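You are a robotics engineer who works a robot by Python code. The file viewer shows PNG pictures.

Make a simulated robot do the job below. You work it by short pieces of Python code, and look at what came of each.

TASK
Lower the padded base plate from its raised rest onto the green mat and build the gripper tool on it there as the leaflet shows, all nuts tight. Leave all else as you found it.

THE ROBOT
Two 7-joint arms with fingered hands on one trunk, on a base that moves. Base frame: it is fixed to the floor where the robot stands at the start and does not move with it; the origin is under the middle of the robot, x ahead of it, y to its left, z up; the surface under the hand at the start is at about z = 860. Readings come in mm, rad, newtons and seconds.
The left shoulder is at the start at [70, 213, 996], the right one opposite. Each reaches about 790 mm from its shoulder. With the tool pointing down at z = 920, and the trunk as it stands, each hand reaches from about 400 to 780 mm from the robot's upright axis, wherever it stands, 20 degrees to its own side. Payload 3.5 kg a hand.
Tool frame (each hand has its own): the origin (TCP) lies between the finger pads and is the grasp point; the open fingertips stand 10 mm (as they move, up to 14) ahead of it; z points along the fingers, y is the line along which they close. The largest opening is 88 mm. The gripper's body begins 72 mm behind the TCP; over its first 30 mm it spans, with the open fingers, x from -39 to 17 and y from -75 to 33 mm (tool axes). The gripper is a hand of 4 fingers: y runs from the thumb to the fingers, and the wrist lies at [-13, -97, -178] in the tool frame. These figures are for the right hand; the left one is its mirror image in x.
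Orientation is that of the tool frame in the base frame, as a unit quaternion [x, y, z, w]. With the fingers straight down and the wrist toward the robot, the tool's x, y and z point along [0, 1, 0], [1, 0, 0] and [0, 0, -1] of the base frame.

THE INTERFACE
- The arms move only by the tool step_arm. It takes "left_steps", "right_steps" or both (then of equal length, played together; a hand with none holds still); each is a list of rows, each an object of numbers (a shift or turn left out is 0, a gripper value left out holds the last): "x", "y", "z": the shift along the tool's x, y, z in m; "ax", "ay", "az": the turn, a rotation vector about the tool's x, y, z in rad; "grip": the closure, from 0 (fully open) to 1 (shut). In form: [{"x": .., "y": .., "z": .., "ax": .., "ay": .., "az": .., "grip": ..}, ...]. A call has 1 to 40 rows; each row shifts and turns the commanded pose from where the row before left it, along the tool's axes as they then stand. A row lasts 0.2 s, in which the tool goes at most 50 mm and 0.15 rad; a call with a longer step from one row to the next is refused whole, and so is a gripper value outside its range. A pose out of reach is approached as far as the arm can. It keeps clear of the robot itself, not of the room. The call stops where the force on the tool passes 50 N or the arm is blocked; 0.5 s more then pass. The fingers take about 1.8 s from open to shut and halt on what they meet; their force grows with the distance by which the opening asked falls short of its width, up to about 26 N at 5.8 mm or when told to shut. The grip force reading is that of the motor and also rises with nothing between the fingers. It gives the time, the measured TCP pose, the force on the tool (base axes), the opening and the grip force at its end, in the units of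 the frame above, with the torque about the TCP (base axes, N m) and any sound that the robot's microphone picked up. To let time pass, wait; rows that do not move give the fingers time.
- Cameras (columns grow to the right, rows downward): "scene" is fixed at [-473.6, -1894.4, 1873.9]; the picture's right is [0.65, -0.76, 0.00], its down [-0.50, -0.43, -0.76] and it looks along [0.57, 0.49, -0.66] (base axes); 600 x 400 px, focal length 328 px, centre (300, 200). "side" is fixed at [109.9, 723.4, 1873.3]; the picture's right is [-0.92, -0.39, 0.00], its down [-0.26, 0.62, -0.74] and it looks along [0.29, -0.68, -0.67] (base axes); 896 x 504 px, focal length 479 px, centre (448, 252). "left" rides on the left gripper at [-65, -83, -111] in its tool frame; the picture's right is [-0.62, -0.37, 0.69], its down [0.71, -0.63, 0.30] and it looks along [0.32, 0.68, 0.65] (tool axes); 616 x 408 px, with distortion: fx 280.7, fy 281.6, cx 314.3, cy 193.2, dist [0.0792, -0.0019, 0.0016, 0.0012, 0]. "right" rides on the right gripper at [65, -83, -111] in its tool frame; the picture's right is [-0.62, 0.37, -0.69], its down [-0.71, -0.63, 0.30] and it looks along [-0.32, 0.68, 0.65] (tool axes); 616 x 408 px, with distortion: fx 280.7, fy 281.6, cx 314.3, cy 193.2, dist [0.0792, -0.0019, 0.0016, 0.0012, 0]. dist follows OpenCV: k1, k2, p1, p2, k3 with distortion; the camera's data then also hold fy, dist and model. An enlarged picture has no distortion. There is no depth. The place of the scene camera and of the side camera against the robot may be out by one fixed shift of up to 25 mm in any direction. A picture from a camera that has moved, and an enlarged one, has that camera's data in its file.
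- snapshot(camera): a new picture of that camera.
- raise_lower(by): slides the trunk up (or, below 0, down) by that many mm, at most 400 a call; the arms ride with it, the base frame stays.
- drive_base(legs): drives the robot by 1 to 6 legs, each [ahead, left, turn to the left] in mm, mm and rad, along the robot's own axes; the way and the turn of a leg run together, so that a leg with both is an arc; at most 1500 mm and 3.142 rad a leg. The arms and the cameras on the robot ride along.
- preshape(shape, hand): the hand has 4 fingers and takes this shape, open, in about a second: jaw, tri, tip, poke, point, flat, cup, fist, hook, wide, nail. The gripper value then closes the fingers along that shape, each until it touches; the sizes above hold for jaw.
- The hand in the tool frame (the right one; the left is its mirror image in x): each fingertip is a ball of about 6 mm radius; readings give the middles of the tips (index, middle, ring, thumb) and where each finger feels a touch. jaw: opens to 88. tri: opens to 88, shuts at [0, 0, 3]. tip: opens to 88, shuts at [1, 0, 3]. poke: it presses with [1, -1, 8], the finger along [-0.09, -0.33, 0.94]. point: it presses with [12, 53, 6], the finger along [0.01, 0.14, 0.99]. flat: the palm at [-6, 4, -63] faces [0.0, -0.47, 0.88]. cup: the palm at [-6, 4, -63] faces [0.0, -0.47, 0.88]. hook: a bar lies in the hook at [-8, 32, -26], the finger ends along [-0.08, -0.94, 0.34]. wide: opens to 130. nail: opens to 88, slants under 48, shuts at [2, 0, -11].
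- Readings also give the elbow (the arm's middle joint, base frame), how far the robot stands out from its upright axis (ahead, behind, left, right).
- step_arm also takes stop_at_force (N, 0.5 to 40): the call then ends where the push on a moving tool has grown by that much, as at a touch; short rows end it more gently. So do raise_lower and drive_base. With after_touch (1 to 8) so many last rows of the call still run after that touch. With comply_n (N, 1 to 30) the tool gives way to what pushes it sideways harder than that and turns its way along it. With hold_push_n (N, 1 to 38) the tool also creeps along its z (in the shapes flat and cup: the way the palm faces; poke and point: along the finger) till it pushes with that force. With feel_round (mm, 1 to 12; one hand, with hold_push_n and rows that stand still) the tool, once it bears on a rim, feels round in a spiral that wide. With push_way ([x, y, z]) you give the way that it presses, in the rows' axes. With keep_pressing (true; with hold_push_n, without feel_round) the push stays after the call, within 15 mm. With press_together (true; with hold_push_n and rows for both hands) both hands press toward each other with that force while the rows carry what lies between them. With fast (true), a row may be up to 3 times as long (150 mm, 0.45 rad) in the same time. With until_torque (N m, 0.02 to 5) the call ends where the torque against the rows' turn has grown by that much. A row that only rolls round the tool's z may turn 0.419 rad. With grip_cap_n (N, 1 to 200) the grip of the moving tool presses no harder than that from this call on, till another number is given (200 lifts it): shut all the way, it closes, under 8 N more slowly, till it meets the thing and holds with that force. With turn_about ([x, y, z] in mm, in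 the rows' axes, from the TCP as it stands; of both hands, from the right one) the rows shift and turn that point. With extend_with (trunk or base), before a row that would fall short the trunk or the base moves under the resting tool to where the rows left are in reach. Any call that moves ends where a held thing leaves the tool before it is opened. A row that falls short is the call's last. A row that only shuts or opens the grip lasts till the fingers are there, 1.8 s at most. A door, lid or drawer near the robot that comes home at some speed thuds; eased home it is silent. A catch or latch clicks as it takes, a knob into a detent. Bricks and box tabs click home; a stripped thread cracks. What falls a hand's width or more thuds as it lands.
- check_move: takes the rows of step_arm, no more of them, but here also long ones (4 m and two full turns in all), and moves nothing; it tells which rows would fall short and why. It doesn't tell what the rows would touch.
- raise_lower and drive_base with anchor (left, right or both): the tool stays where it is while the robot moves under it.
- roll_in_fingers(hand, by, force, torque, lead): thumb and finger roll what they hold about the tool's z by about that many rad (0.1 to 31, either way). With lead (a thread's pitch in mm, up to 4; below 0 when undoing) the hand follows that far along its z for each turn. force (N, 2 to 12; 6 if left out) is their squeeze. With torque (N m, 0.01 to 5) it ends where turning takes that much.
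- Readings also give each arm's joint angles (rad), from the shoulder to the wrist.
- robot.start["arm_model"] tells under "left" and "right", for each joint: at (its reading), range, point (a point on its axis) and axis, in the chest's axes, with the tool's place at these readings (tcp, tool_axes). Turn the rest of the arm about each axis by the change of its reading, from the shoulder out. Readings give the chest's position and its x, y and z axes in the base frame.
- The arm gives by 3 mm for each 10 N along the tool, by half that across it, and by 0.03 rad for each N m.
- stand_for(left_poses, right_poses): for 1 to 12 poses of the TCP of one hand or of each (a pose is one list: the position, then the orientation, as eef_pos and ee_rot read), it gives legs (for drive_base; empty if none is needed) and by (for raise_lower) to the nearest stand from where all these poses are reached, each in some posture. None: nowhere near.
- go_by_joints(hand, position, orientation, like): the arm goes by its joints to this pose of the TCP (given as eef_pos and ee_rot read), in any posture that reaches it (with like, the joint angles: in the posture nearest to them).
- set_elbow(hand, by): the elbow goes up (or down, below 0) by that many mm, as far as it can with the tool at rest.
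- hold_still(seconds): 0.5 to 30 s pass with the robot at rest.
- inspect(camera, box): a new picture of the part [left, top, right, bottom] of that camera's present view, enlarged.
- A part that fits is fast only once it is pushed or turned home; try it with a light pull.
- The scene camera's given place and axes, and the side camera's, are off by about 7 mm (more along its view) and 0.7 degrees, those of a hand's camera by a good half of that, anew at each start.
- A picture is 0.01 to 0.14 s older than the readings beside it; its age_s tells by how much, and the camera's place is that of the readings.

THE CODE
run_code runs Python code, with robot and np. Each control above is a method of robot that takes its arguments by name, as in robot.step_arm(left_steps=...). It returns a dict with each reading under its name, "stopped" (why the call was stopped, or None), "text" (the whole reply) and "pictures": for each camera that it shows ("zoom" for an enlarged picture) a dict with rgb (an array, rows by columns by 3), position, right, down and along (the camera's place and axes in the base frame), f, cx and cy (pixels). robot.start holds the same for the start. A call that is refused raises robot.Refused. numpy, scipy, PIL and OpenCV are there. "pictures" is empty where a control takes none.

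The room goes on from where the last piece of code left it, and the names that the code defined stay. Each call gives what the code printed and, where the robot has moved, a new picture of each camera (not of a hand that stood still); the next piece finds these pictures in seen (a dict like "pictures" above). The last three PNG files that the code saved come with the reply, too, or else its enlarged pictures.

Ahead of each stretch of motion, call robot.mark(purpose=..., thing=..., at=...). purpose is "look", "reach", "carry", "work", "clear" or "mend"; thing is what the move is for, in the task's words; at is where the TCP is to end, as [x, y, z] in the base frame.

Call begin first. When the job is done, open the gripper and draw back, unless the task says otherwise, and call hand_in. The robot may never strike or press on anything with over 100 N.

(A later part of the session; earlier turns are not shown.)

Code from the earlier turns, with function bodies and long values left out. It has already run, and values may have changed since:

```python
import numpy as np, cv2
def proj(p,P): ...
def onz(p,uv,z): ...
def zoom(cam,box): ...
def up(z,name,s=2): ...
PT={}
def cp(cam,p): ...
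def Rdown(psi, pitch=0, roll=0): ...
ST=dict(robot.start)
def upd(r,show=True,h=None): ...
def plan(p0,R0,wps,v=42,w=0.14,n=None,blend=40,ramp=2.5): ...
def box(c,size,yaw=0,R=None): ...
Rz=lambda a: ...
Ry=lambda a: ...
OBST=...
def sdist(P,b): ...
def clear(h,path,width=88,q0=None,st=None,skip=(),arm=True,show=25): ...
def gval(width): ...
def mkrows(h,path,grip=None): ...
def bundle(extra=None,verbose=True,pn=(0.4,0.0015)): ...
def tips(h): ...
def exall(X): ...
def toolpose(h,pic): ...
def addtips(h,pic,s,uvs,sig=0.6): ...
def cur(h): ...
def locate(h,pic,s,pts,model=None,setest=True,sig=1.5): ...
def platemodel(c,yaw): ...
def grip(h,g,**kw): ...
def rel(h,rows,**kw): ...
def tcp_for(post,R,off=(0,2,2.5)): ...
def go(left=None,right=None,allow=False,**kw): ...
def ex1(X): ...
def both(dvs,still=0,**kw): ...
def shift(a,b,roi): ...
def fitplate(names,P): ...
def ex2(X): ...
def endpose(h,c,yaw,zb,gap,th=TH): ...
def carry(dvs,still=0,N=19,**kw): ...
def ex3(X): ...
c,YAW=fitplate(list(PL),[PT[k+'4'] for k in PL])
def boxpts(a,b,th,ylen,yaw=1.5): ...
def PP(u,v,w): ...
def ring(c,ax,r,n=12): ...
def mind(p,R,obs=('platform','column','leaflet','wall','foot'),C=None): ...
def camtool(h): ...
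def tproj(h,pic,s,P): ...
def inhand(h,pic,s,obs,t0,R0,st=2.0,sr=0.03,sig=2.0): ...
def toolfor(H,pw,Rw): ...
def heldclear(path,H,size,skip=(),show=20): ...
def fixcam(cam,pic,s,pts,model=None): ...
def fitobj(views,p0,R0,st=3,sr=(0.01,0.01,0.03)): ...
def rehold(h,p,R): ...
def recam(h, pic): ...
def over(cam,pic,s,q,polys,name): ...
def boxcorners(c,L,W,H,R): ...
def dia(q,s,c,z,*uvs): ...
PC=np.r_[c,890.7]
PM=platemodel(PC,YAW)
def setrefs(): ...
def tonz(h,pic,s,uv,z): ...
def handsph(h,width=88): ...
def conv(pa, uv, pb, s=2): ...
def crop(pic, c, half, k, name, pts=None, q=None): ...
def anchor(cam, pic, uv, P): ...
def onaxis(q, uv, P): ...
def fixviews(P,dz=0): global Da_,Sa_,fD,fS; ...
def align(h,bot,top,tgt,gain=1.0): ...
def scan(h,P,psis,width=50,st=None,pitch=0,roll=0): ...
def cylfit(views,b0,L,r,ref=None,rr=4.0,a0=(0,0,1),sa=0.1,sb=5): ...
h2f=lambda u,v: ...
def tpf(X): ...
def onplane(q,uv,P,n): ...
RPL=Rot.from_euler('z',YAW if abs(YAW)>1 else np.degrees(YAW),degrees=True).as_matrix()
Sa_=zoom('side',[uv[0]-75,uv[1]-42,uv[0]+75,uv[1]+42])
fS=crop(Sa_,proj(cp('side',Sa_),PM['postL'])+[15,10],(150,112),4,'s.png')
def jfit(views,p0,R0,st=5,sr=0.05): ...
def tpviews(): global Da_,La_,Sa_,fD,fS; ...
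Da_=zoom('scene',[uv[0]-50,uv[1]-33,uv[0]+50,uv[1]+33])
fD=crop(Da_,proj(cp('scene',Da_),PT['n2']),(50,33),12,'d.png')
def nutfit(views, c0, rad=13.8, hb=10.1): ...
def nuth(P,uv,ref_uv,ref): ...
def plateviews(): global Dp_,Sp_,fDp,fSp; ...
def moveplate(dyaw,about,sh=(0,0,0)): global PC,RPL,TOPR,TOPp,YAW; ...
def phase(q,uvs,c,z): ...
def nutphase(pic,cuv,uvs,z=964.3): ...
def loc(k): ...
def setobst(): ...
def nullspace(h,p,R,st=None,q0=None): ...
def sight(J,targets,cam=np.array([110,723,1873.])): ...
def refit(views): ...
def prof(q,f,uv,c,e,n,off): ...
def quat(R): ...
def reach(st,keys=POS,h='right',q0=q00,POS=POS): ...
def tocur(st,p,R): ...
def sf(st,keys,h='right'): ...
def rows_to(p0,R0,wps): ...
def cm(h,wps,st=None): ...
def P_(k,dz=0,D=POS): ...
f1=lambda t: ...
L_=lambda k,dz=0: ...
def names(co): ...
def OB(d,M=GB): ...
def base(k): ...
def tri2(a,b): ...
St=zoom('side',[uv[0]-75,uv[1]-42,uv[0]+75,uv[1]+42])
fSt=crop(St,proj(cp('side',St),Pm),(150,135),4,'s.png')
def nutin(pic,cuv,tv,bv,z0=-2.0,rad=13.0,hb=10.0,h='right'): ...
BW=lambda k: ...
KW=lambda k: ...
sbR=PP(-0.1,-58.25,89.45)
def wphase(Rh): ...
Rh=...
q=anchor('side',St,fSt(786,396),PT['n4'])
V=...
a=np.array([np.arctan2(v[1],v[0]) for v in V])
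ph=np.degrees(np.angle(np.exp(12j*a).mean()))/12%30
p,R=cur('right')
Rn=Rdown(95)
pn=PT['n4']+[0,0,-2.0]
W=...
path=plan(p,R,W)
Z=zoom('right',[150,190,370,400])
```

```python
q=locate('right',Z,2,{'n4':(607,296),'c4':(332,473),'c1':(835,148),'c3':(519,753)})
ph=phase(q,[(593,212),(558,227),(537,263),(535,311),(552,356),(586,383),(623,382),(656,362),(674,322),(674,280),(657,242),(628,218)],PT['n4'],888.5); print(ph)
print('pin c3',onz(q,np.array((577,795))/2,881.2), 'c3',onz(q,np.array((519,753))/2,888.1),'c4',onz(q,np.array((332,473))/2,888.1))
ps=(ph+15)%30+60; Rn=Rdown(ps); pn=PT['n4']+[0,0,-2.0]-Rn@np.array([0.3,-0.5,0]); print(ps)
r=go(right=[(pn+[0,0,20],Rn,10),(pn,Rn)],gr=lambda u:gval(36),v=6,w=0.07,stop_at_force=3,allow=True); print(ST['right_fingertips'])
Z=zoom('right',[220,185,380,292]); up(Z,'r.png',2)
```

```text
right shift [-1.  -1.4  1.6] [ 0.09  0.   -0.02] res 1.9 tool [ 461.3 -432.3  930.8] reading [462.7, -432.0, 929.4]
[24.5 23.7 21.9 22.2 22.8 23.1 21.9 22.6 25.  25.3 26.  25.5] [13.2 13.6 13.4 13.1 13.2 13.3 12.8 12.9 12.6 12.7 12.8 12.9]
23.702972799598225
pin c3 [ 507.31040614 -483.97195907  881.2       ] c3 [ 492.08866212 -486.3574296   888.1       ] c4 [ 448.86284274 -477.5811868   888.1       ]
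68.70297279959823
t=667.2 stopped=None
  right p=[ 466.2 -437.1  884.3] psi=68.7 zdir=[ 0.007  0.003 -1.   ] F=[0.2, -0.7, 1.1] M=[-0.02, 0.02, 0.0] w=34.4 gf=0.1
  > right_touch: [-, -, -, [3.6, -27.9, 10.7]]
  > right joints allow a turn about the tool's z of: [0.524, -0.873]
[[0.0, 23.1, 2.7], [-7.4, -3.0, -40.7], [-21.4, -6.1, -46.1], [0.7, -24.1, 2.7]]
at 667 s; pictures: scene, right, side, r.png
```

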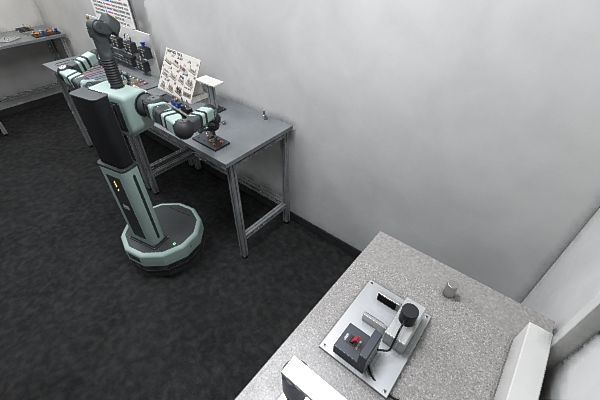

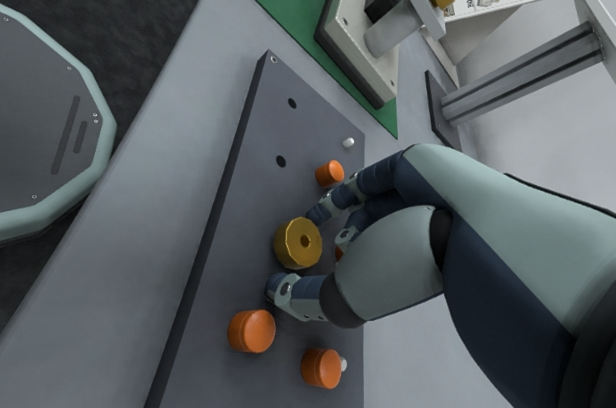

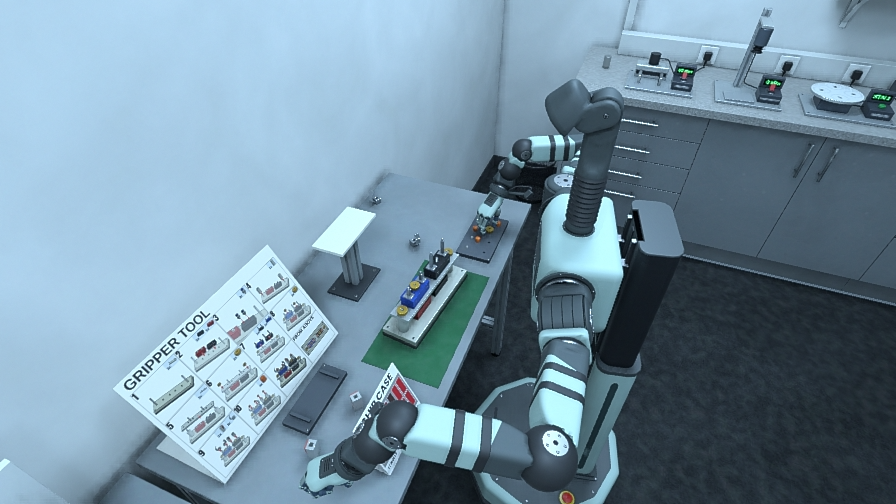

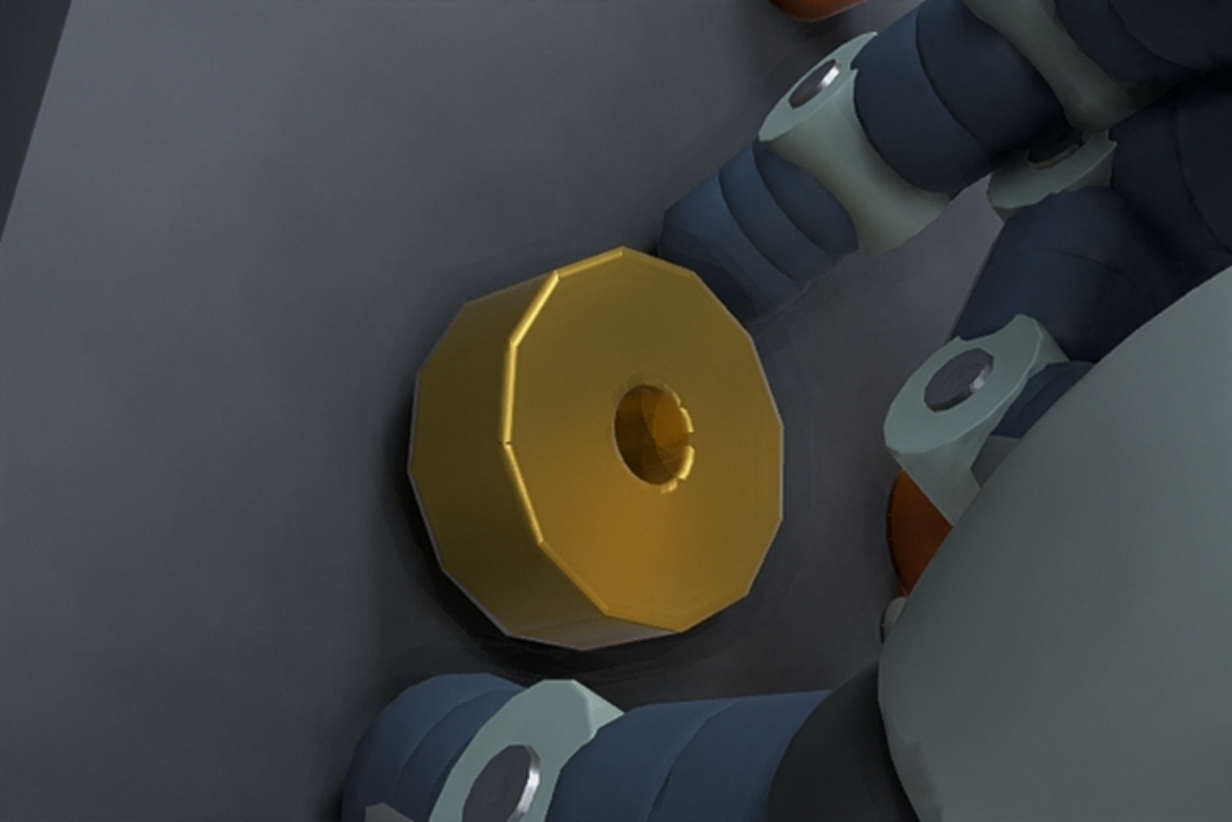

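```python
t,Rh=nutin(Z,(652,435),[(622,247),(555,274),(511,344),(506,443),(540,542),(607,611),(681,631),(747,595),(782,519),(783,427),(751,337),(693,271)],[(466,302),(418,374),(408,472),(443,571),(507,636),(582,650)])
d=t-[0.3,-0.6,-1.8]
r=rel('right',[dict(x=d[0]/1000,y=d[1]/1000,z=d[2]/1000,grip=gval(31))]+[{}])
r=grip('right',gval(15),grip_cap_n=8)
robot.mark(purpose='carry',thing='small nut',at=PP(-0.1,-58.25,101).round(1).tolist())
p,R=cur('right')
r=go(right=[(p+[2,1,24],R)],v=8)
Z=zoom('right',[220,185,380,292]); up(Z,'r.png',2)
Pm=PP(0,0,90); uv=proj(cp('side',seen['side']),Pm); Sp_=zoom('side',[uv[0]-75,uv[1]-42,uv[0]+75,uv[1]+42]); q=cp('side',Sp_)
keys=['TNL','TFL','TNR','TFR','TtsR','BtipL','BtipR','KtipL','KtipR','postL','postR']
fSp=crop(Sp_,proj(q,PP(0,0,95)),(200,240),2.6,'s.png',pts=[PM[k] for k in keys],q=q)
```

```text
inhand t [ 2.2  0.5 -2.9] rot [ 0.3  0.4 -0.1] res px [ 0. -1.  1.  0.  1. -3.  0. -2. -2.  0. -0.  3. -1.  3.  2. -1. -1. -1.
 -0.  0. -1. -0. -0.  1.  1.  2. -3.  3. -0.  0.  1. -0. -0. -3.  1. -2.
  1. -1.]
phase in hand 16.1 axis [ 0.006 -0.006  1.   ]
t=668.0 stopped=None
  right p=[ 466.  -435.6  884.6] psi=68.7 zdir=[ 0.006 -0.001 -1.   ] F=[0.2, -0.7, 0.1] M=[-0.01, -0.03, 0.0] w=29.3 gf=0.1
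  > right joints allow a turn about the tool's z of: [0.349, -0.873]
t=669.3 stopped=None
  right p=[ 466.  -435.6  884.5] psi=68.8 zdir=[ 0.004  0.001 -1.   ] F=[0.1, 0.0, -0.3] M=[0.02, 0.04, 0.01] w=19.1 gf=8.0
  > left_mean force: [0.11, -0.04, 0.05]
  > right_mean force: [-0.02, -0.07, 0.15]
  > right_touch: [[0.6, 12.6, 2.4], -, -, [0.1, -12.2, 1.5]]
  > right joints allow a turn about the tool's z of: [0.349, -0.873]
  tips [[0.5, 15.6, 3.1], [-6.9, -3.0, -44.2], [-21.2, -6.1, -49.5], [0.2, -16.0, 1.7]]
t=670.6 stopped=None
  right p=[ 468.9 -431.5  909.5] psi=68.8 zdir=[ 0.007 -0.003 -1.   ] F=[-0.5, -0.5, -0.2] M=[-0.01, -0.02, 0.03] w=19.3 gf=8.0
  > right_touch: [[0.2, 12.4, 3.0], -, -, [0.0, -11.8, 1.6]]
  > right joints allow a turn about the tool's z of: [0.349, -0.698]
at 671 s; pictures: scene, right, side, r.png, s.png
```

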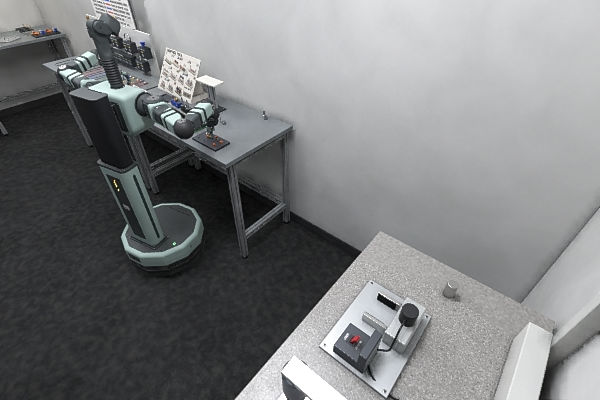

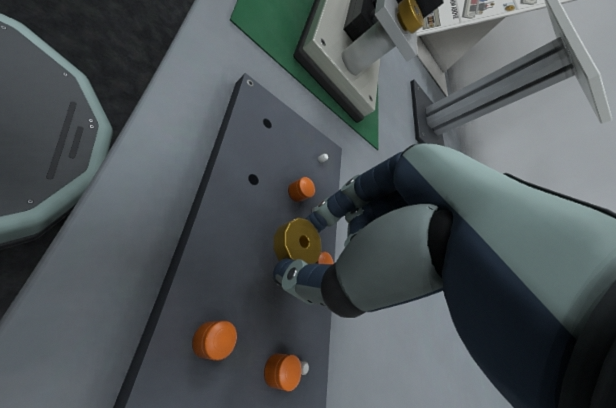

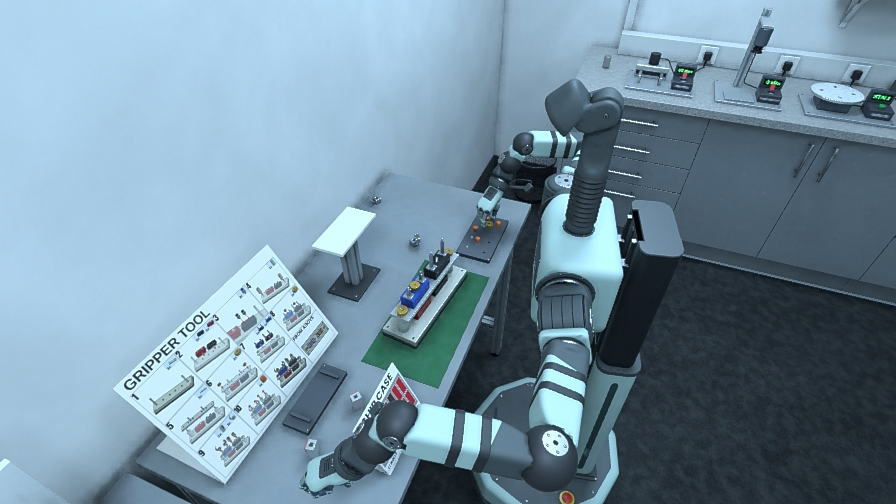

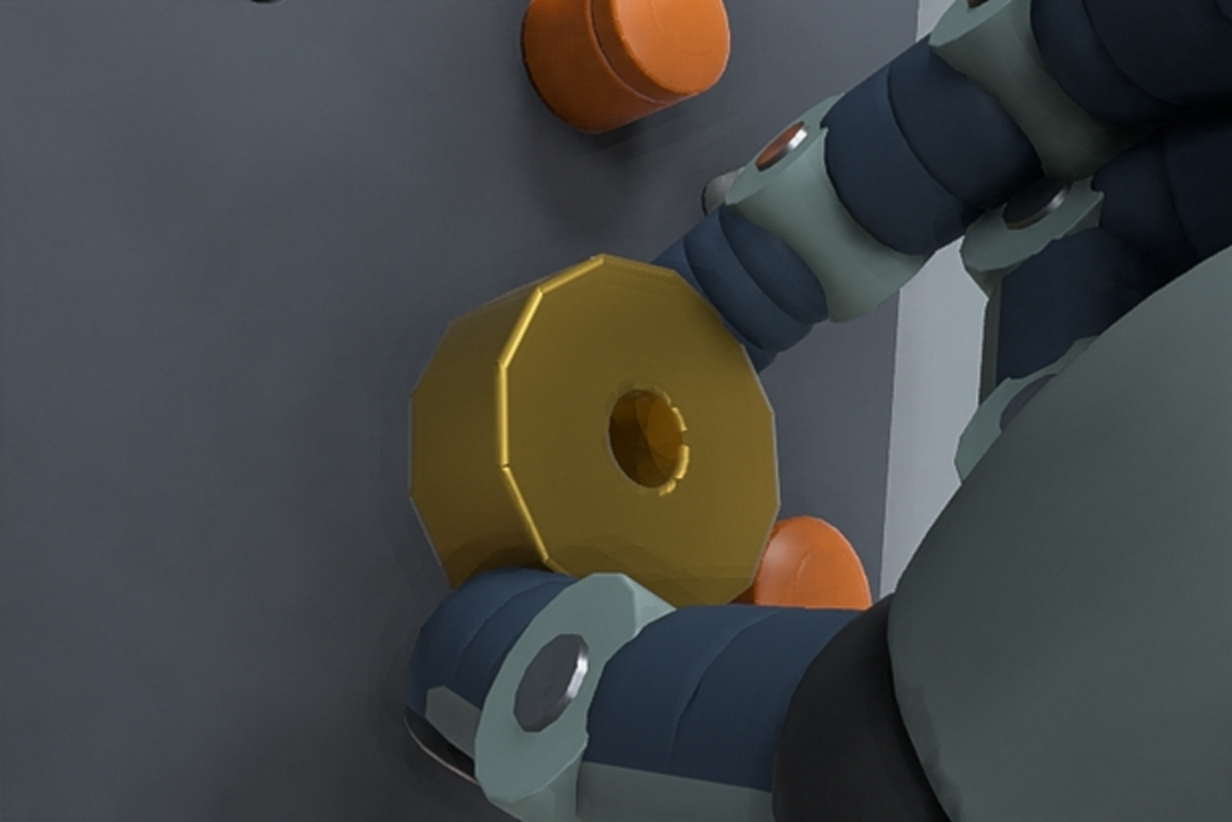

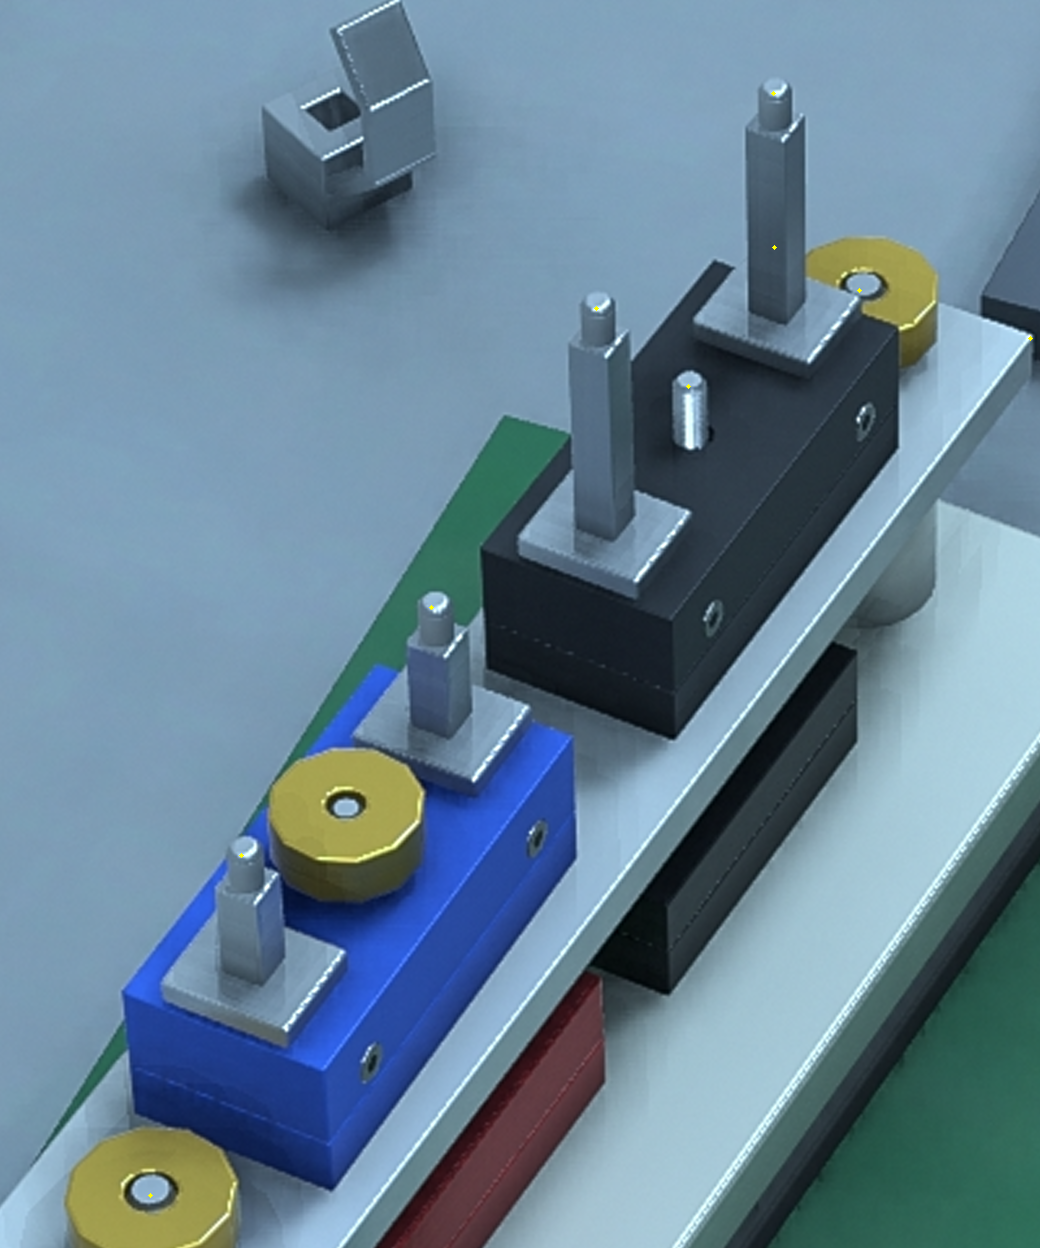

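```python
t,Rh=nutin(Z,(647,438),[(602,254),(539,289),(502,364),(504,466),(546,562),(751,586),(779,506),(773,413),(737,328),(674,269)],[(450,322),(411,397),(411,498)])
Rt=Rdown(YAW+39); top=PP(-0.1,-58.25,102.35+5.5+13.5); pt=top-Rt@t
OBST.pop('n4',None)
p,R=cur('right')
W=[(p+[35,25,50],R,40),(np.array([555,-290,1030.]),Rdown(62),70),(pt+[10,-15,75],Rt,30),(pt+[0,0,35],Rt,15),(pt,Rt)]
path=plan(p,R,W,v=32,w=0.11); print(len(path)); clear('right',path,26)
r=go(right=W,v=32,w=0.11)
Z=zoom('right',[170,120,420,330]); up(Z,'r.png',2)
fixviews(PP(0,-58,115))
```

```text
inhand t [ 1.5  1.1 -1.4] rot [ 0.7 -0.5  0.4] res px [ 0.  0.  1.  0.  1. -2. -0.  0. -1.  1.  0.  1.  0. -2.  1. -1.  1.  0.
 -1.  1.  1.  2. -1.  1. -1.  1. -1. -2.]
phase in hand 10.6 axis [-0.01  -0.013  1.   ]
16
right ikerr 0.3 {'studR': (14, 'tip', 15), 'blackG': (21, 'tip', 15), 'KtipL': (11, 'finger', 15), 'KtipR': (9, 'curl', 15)}
t=675.0 stopped=None
  right p=[ 519.7 -144.8 1008.2] psi=34.6 zdir=[ 0.008 -0.002 -1.   ] F=[0.6, 0.6, 0.0] M=[0.03, -0.03, 0.01] w=19.2 gf=7.7
  > right_touch: [[0.3, 13.3, 3.4], -, -, [0.2, -10.9, 1.2]]
  > right joints allow a turn about the tool's z of: [2.269, -3.142]
at 675 s; pictures: scene, right, side, r.png, s.png, d.png
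```

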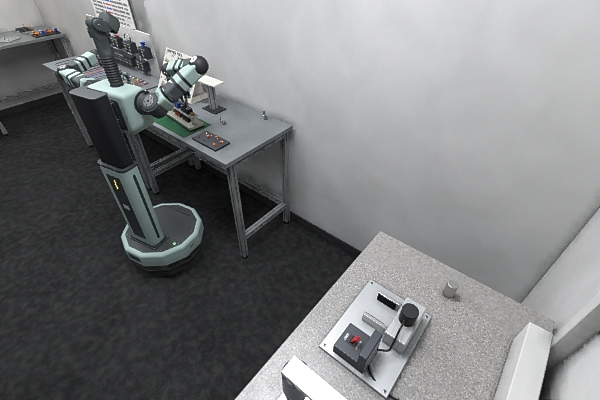

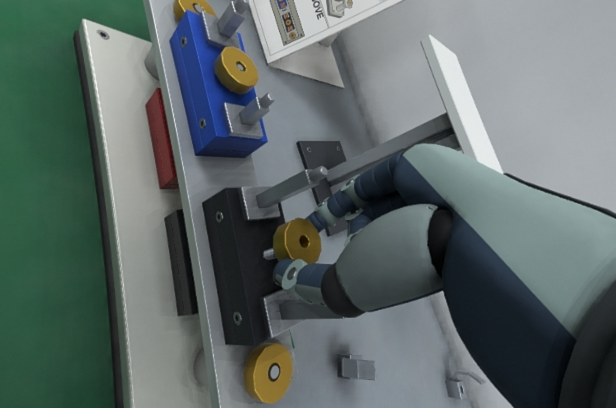

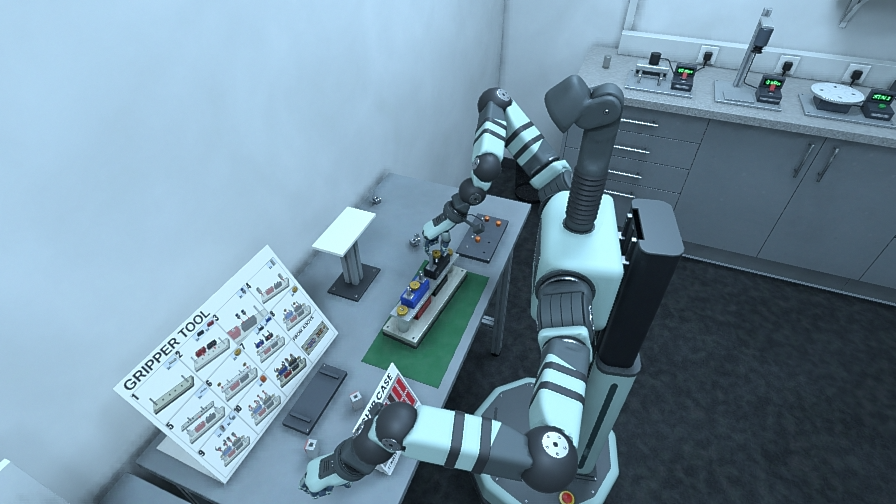

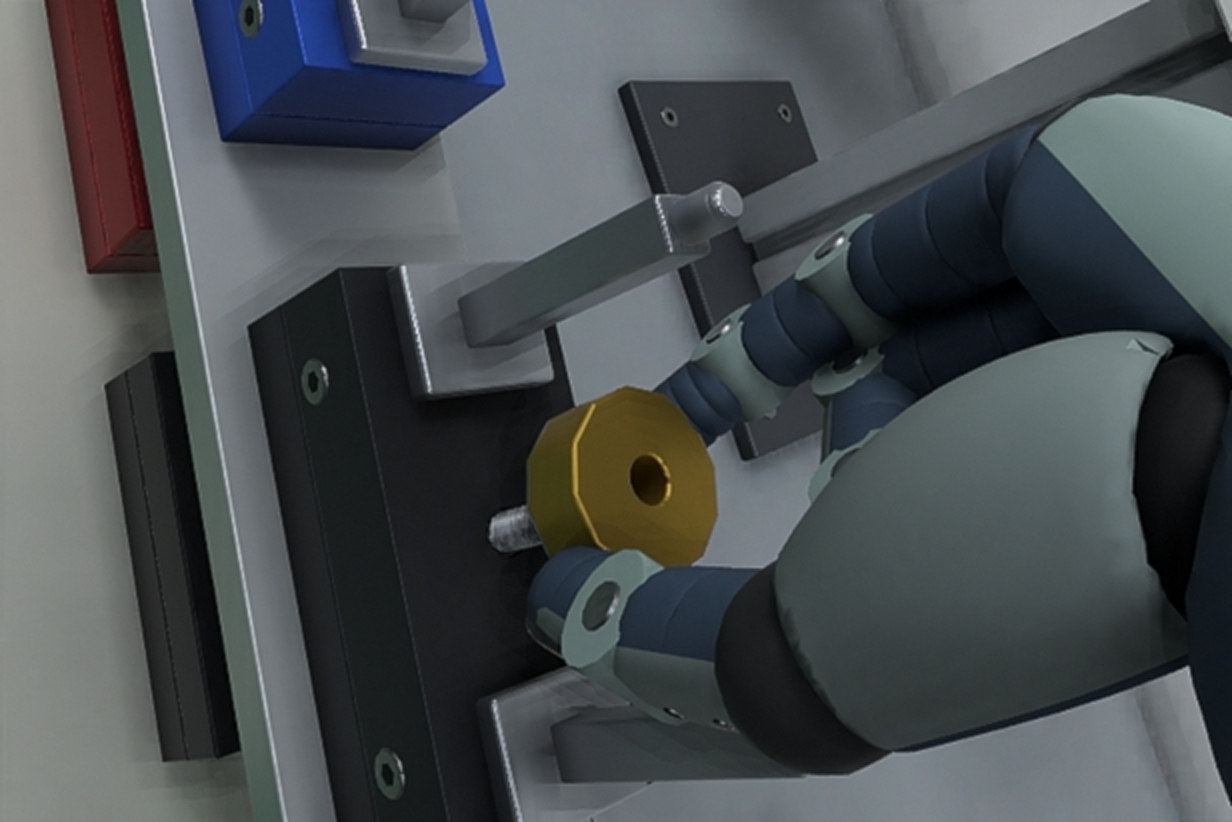

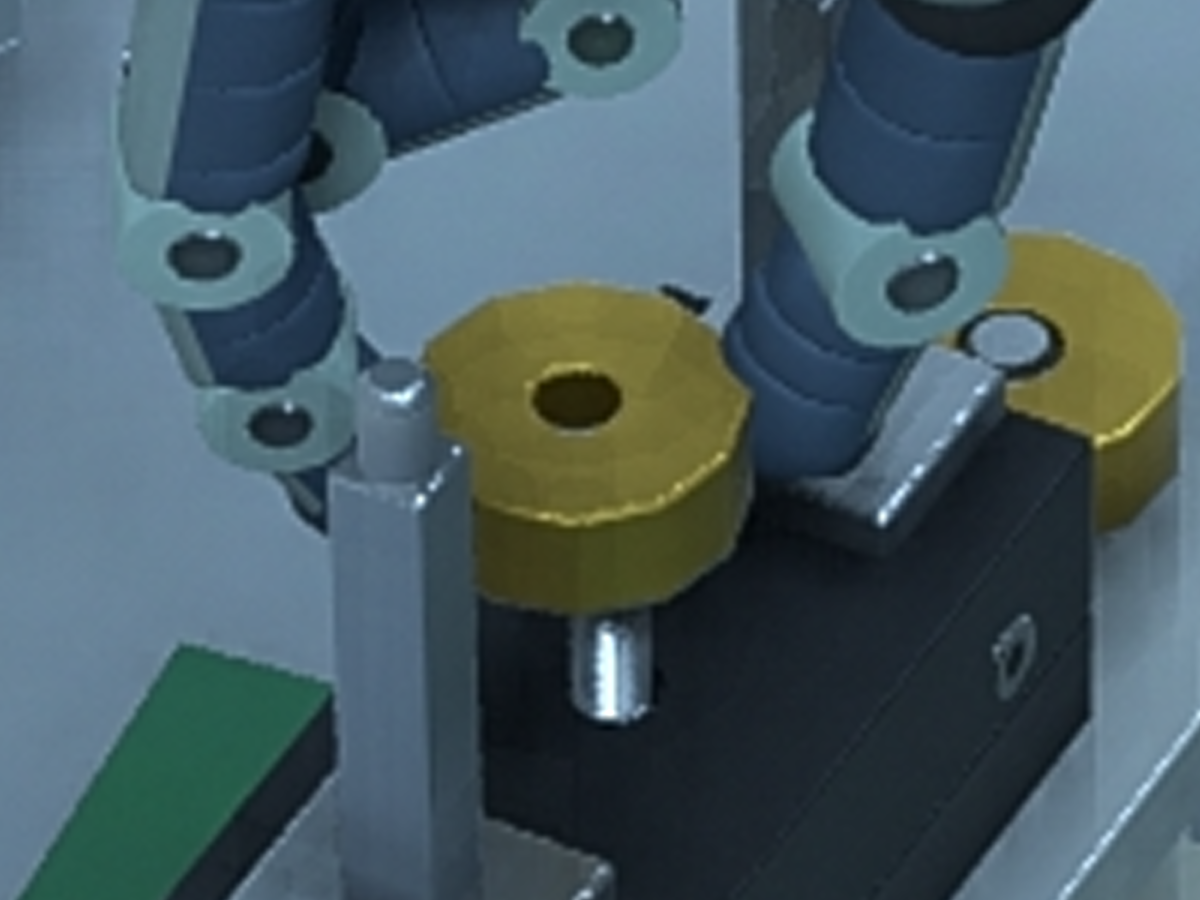

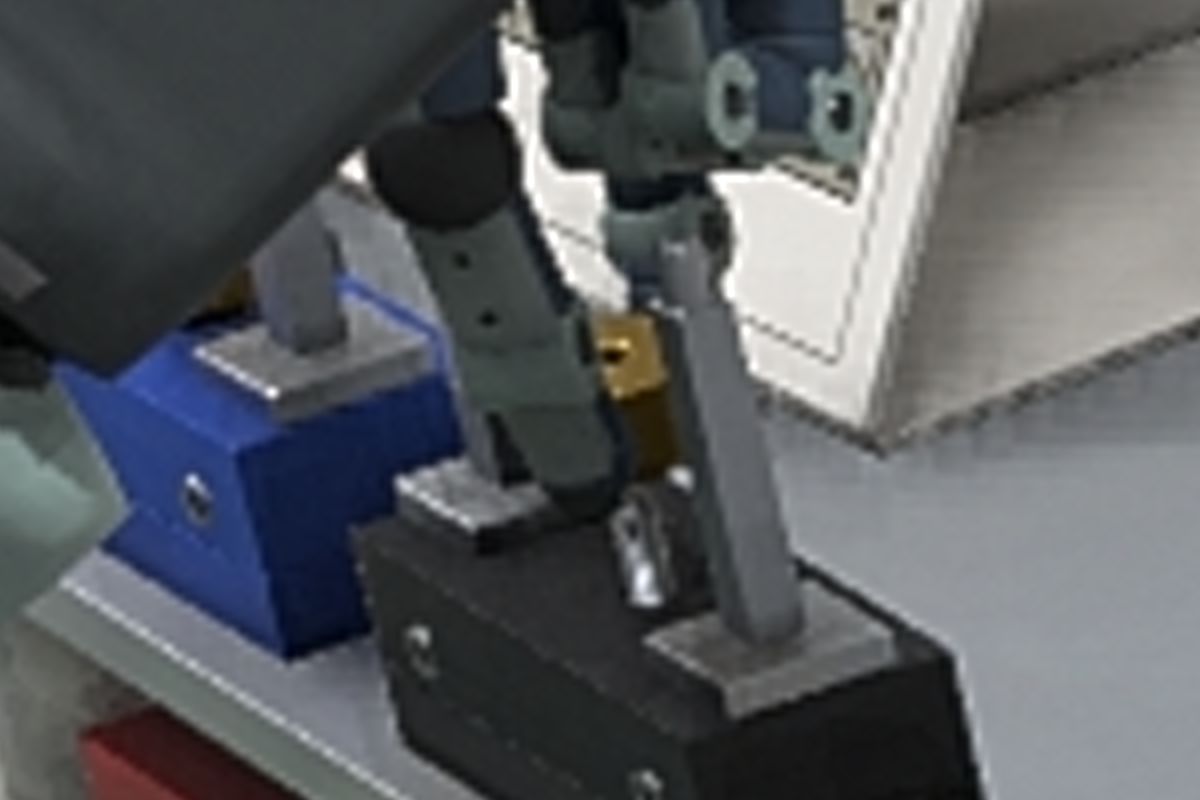

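```python
views=[(cp('side',Sa_),fS,(577,399),[],[],[(sbR,(613,693)),('KtipL',(396,374)),('postR',(1010,341)),(KW('tNR'),(1088,441)),(KW('bNR'),(1091,715))],0.25,1.5,0.001),
(cp('right',Z),h2f,(650,479),[(628,387),(593,403),(574,441),(577,496),(601,548),(703,558),(717,518),(714,470),(696,425),(662,394)],[(546,422),(527,461),(528,513)],[(sbR,(507,531)),('KtipL',(728,203)),(KW('tNL'),(339,268)),(KW('bNL'),(248,328)),(KW('scrL'),(314,381))],0.2,3,0.004),
(cp('scene',Da_),fD,(606,357),[],[],[('KtipR',(688,245)),('TtsR',(632,503)),(sbR,(651,598)),(KW('tNR'),(686,742))],0.4,1.5,0.001)]
pw,Rw=nutfit(views,top,rad=13.0,hb=10.0)
print('bottom',(RPL.T@(pw-13.5*Rw[:,2]-PC)).round(2))
Z2=zoom('right',[220,185,380,292]); up(Z2,'r.png',2)
```

```text
view 0 [ 0.1 -0.1  0.1 -0.4  0.1  0.6 -0.4  0.1  0.3 -0.2 -0.1  0. ] shift [-0.2  0.2 -1.1] [ 0.   -0.    0.03]
   view 1 [ 0.   0.3 -0.2 -0.1  0.2  0.   0.2  0.2 -0.  -0.  -0.2 -0.3  0.1 -0.1
  0.1 -0.2  0.  -0.1 -0.2  0.   0.1  0.2  0.1  0.  -0.  -0.  -0.1 -0.1
  0.   0.1 -0.  -0.1 -0.1 -0.  -0.1 -0.5  0.1  0.5] shift [ 0.3  1.3 -1.1] [0.05 0.02 0.13]
   view 2 [-0.1  0.3 -0.6  0.4 -0.1 -0.7  0.3 -0.6  0.5  0.6] shift [-0.2  0.1 -0.2] [ 0.   -0.01  0.01]
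obj in plate frame [  1.48 -56.79 119.73] rot vs R0 (world axes) deg [-1.33  1.14 -0.93] sd [0.22 0.14 0.26] [0.59 0.6  0.4 ]
phase -6.0 axis [0.02  0.023 1.   ]
bottom [  1.23 -57.12 106.24]
at 675 s; pictures: r.png
```

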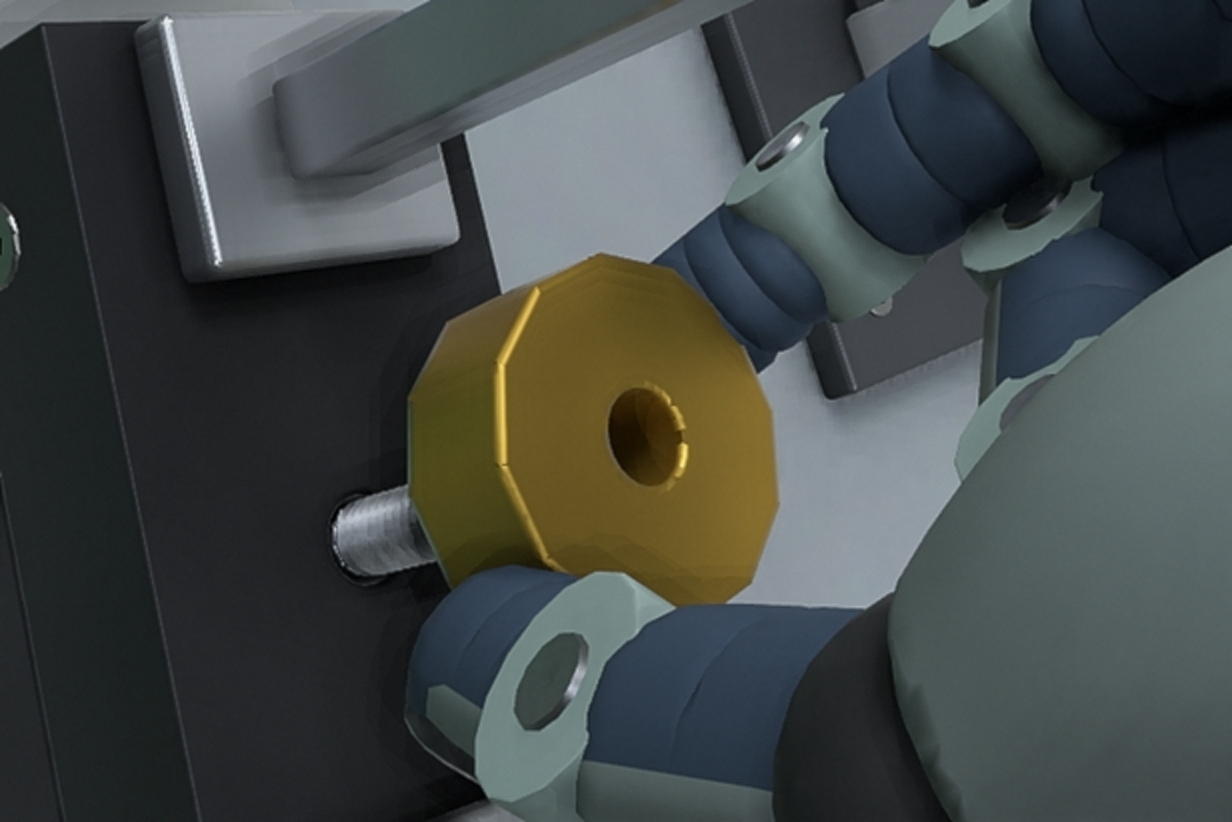

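```python
ax=np.array([0.006,0.018,1]); ax/=np.linalg.norm(ax); topn=PP(1.4,-56.85,119.7); botn=topn-13.5*ax
pt,Rt=align('right',botn,topn,PP(-0.1,-58.25,104.0))
p,R=cur('right')
rows=rows_to(p,R,[((p+pt)/2,Rt),(pt,Rt),(pt,Rt)]+[(pt-[0,0,d],Rt) for d in (1,2,3.2,4.5,6,7.5,9,10.5,12,13.5)])
r=rel('right',rows,stop_at_force=2.5)
Z=zoom('right',[170,120,420,330]); up(Z,'r.png',2)
fixviews(PP(0,-58,120))
```

```text
t=678.0 stopped=stopped in row 12 (right hand): the force on the tool changed by as much as was asked; the commanded pose now lies on the row's line, as far along as the tool got
  right p=[ 518.7 -147.1  995.4] psi=34.1 zdir=[ 0.008  0.016 -1.   ] F=[2.6, 0.2, -1.3] M=[0.0, -0.03, -0.02] w=16.9 gf=7.7
  > right_touch: [[1.0, 13.0, 3.2], -, -, [0.4, -11.2, 2.0]]
  > right joints allow a turn about the tool's z of: [3.665, -3.142]
  > stopped in row 12 (right hand): the force on the tool changed by as much as was asked; the commanded pose now lies on the row's line, as far along as the tool got
at 678 s; pictures: scene, right, side, r.png, s.png, d.png
```

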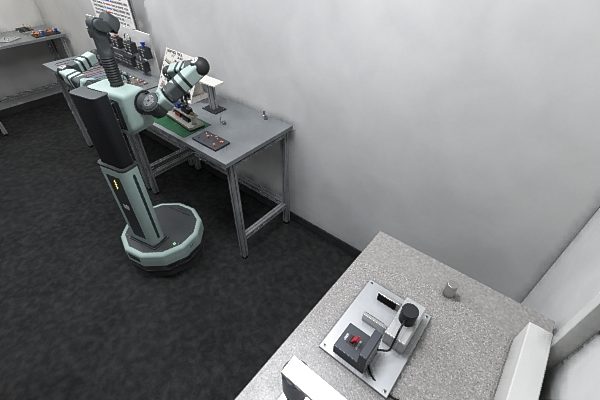

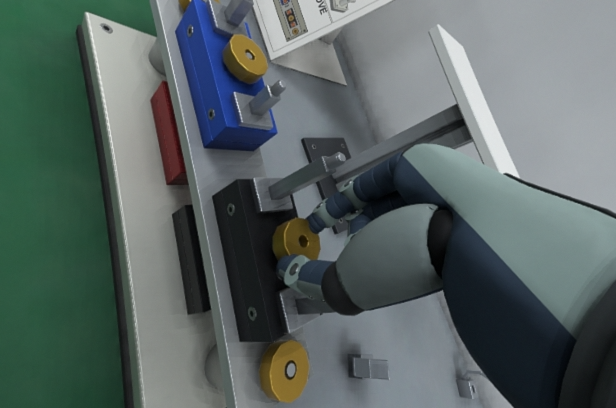

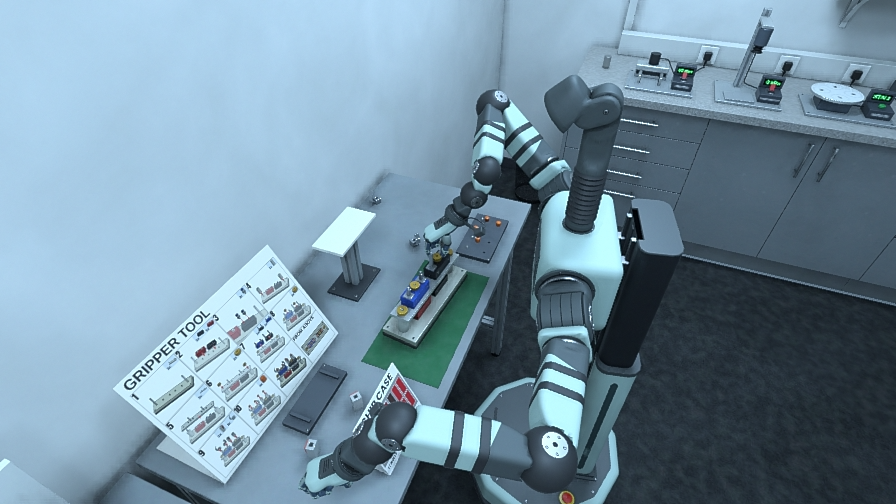

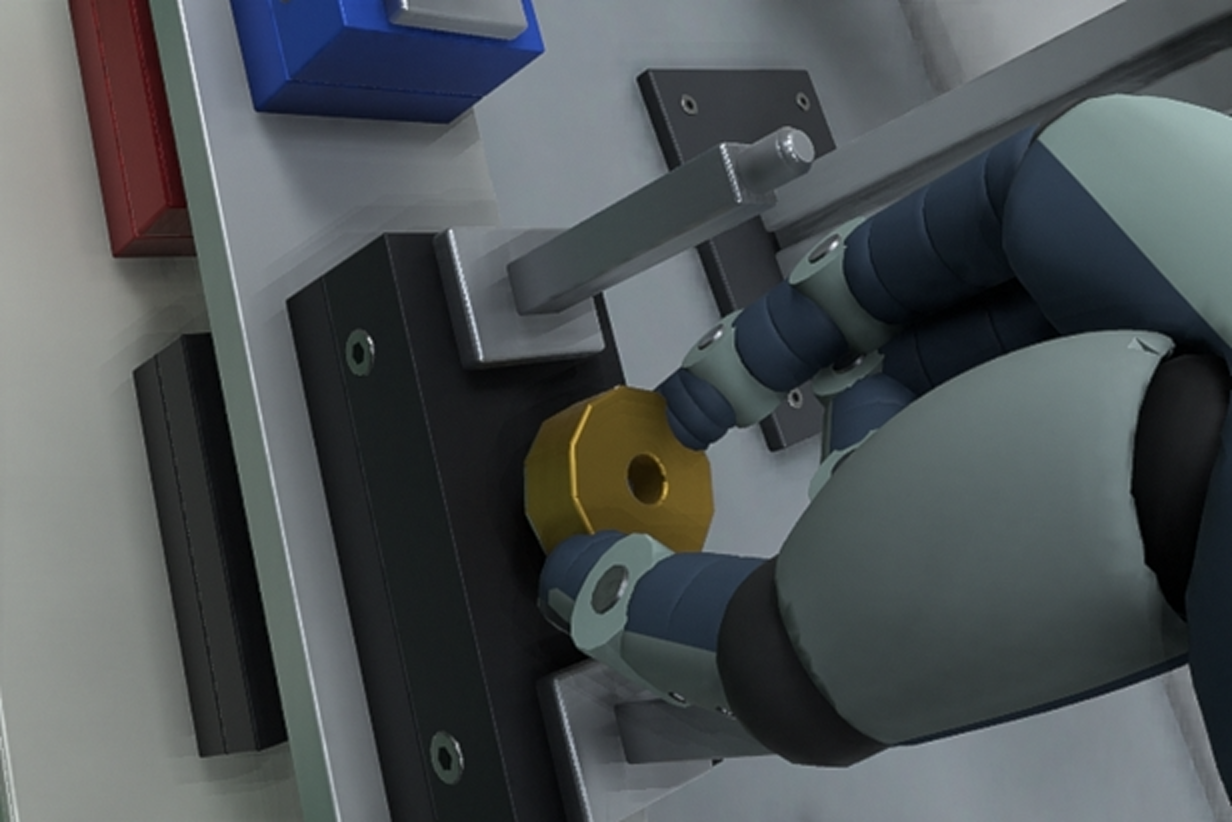

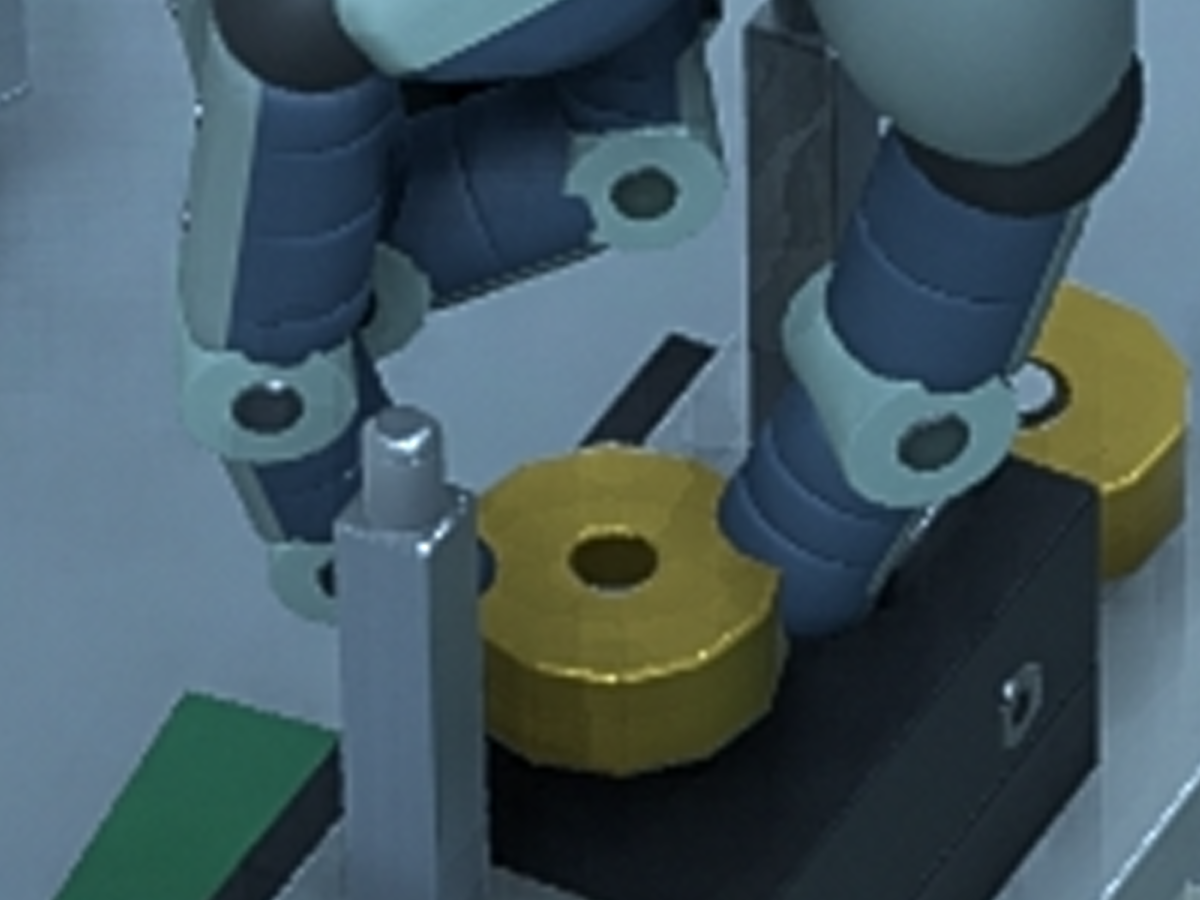

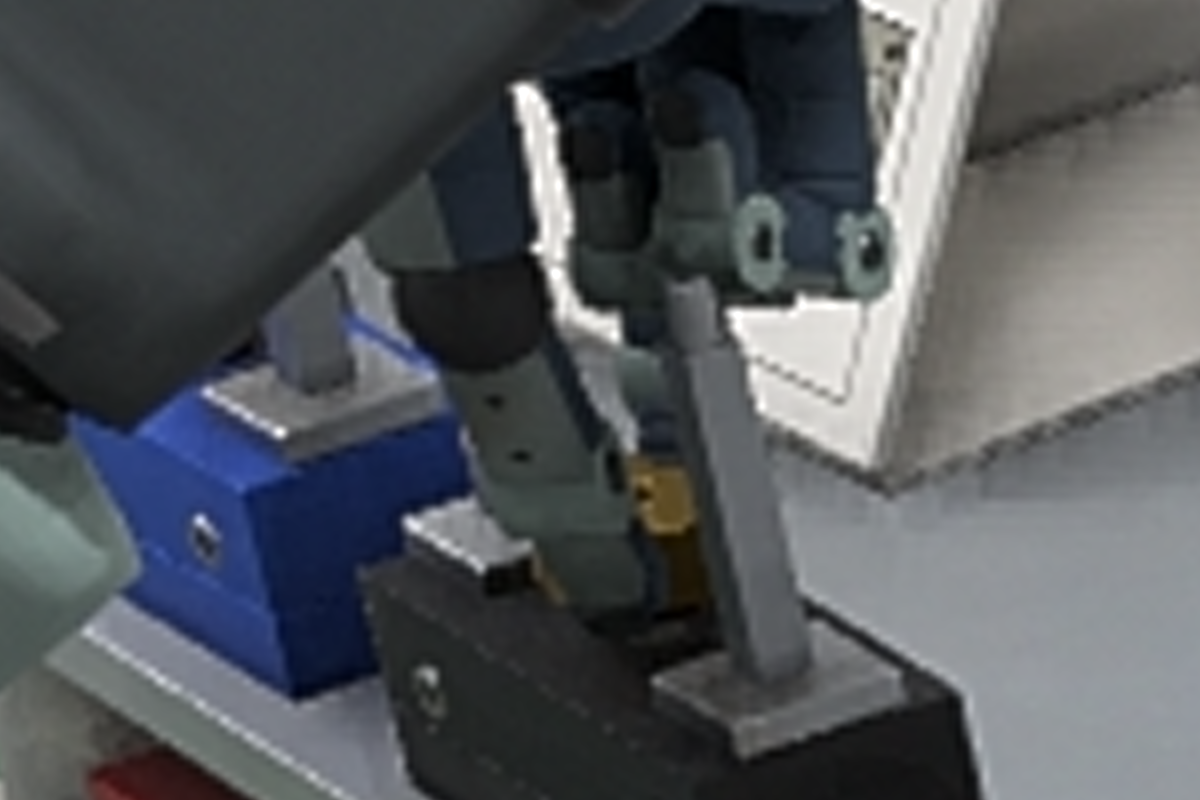

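```python
q=anchor('side',Sa_,fS(402,423),PM['KtipL']); X=onaxis(q,fS(613,560),sbR); print('nut top w',X[2]-PC[2])
t,Rh=nutin(Z,(646,479),[(620,386),(587,403),(571,444),(574,500),(714,514),(710,468)],[(541,424),(524,463),(527,517)],z0=-1)
robot.mark(purpose='work',thing='small nut on the black block',at=PP(-0.1,-58.25,100.5).round(1).tolist())
d=t-[0.8,0.0,-2.0]
r=rel('right',[dict(grip=gval(30)),dict(x=d[0]/2000,y=d[1]/2000),dict(x=d[0]/2000,y=d[1]/2000,z=d[2]/1000)])
Z=zoom('right',[220,185,380,292]); up(Z,'r.png',2)
fixviews(PP(0,-58,120))
```

```text
nut top w 106.74000000000001
inhand t [ 2.   0.6 -1.5] rot [ 2.4 -0.8  1.4] res px [ 0.  2.  0.  1.  2.  2. -0.  1. -0. -2.  1. -1. -0. -2.  0.  1. -1.  1.
 -2. -2.]
phase in hand 9.0 axis [-0.014 -0.042  0.999]
t=679.5 stopped=None
  right p=[ 518.2 -146.7  995.5] psi=34.1 zdir=[ 0.008  0.016 -1.   ] F=[0.5, 0.4, -1.0] M=[0.02, -0.02, -0.01] w=30.6 gf=0.0
  > right joints allow a turn about the tool's z of: [3.665, -3.142]
at 680 s; pictures: scene, right, side, r.png, s.png, d.png
```

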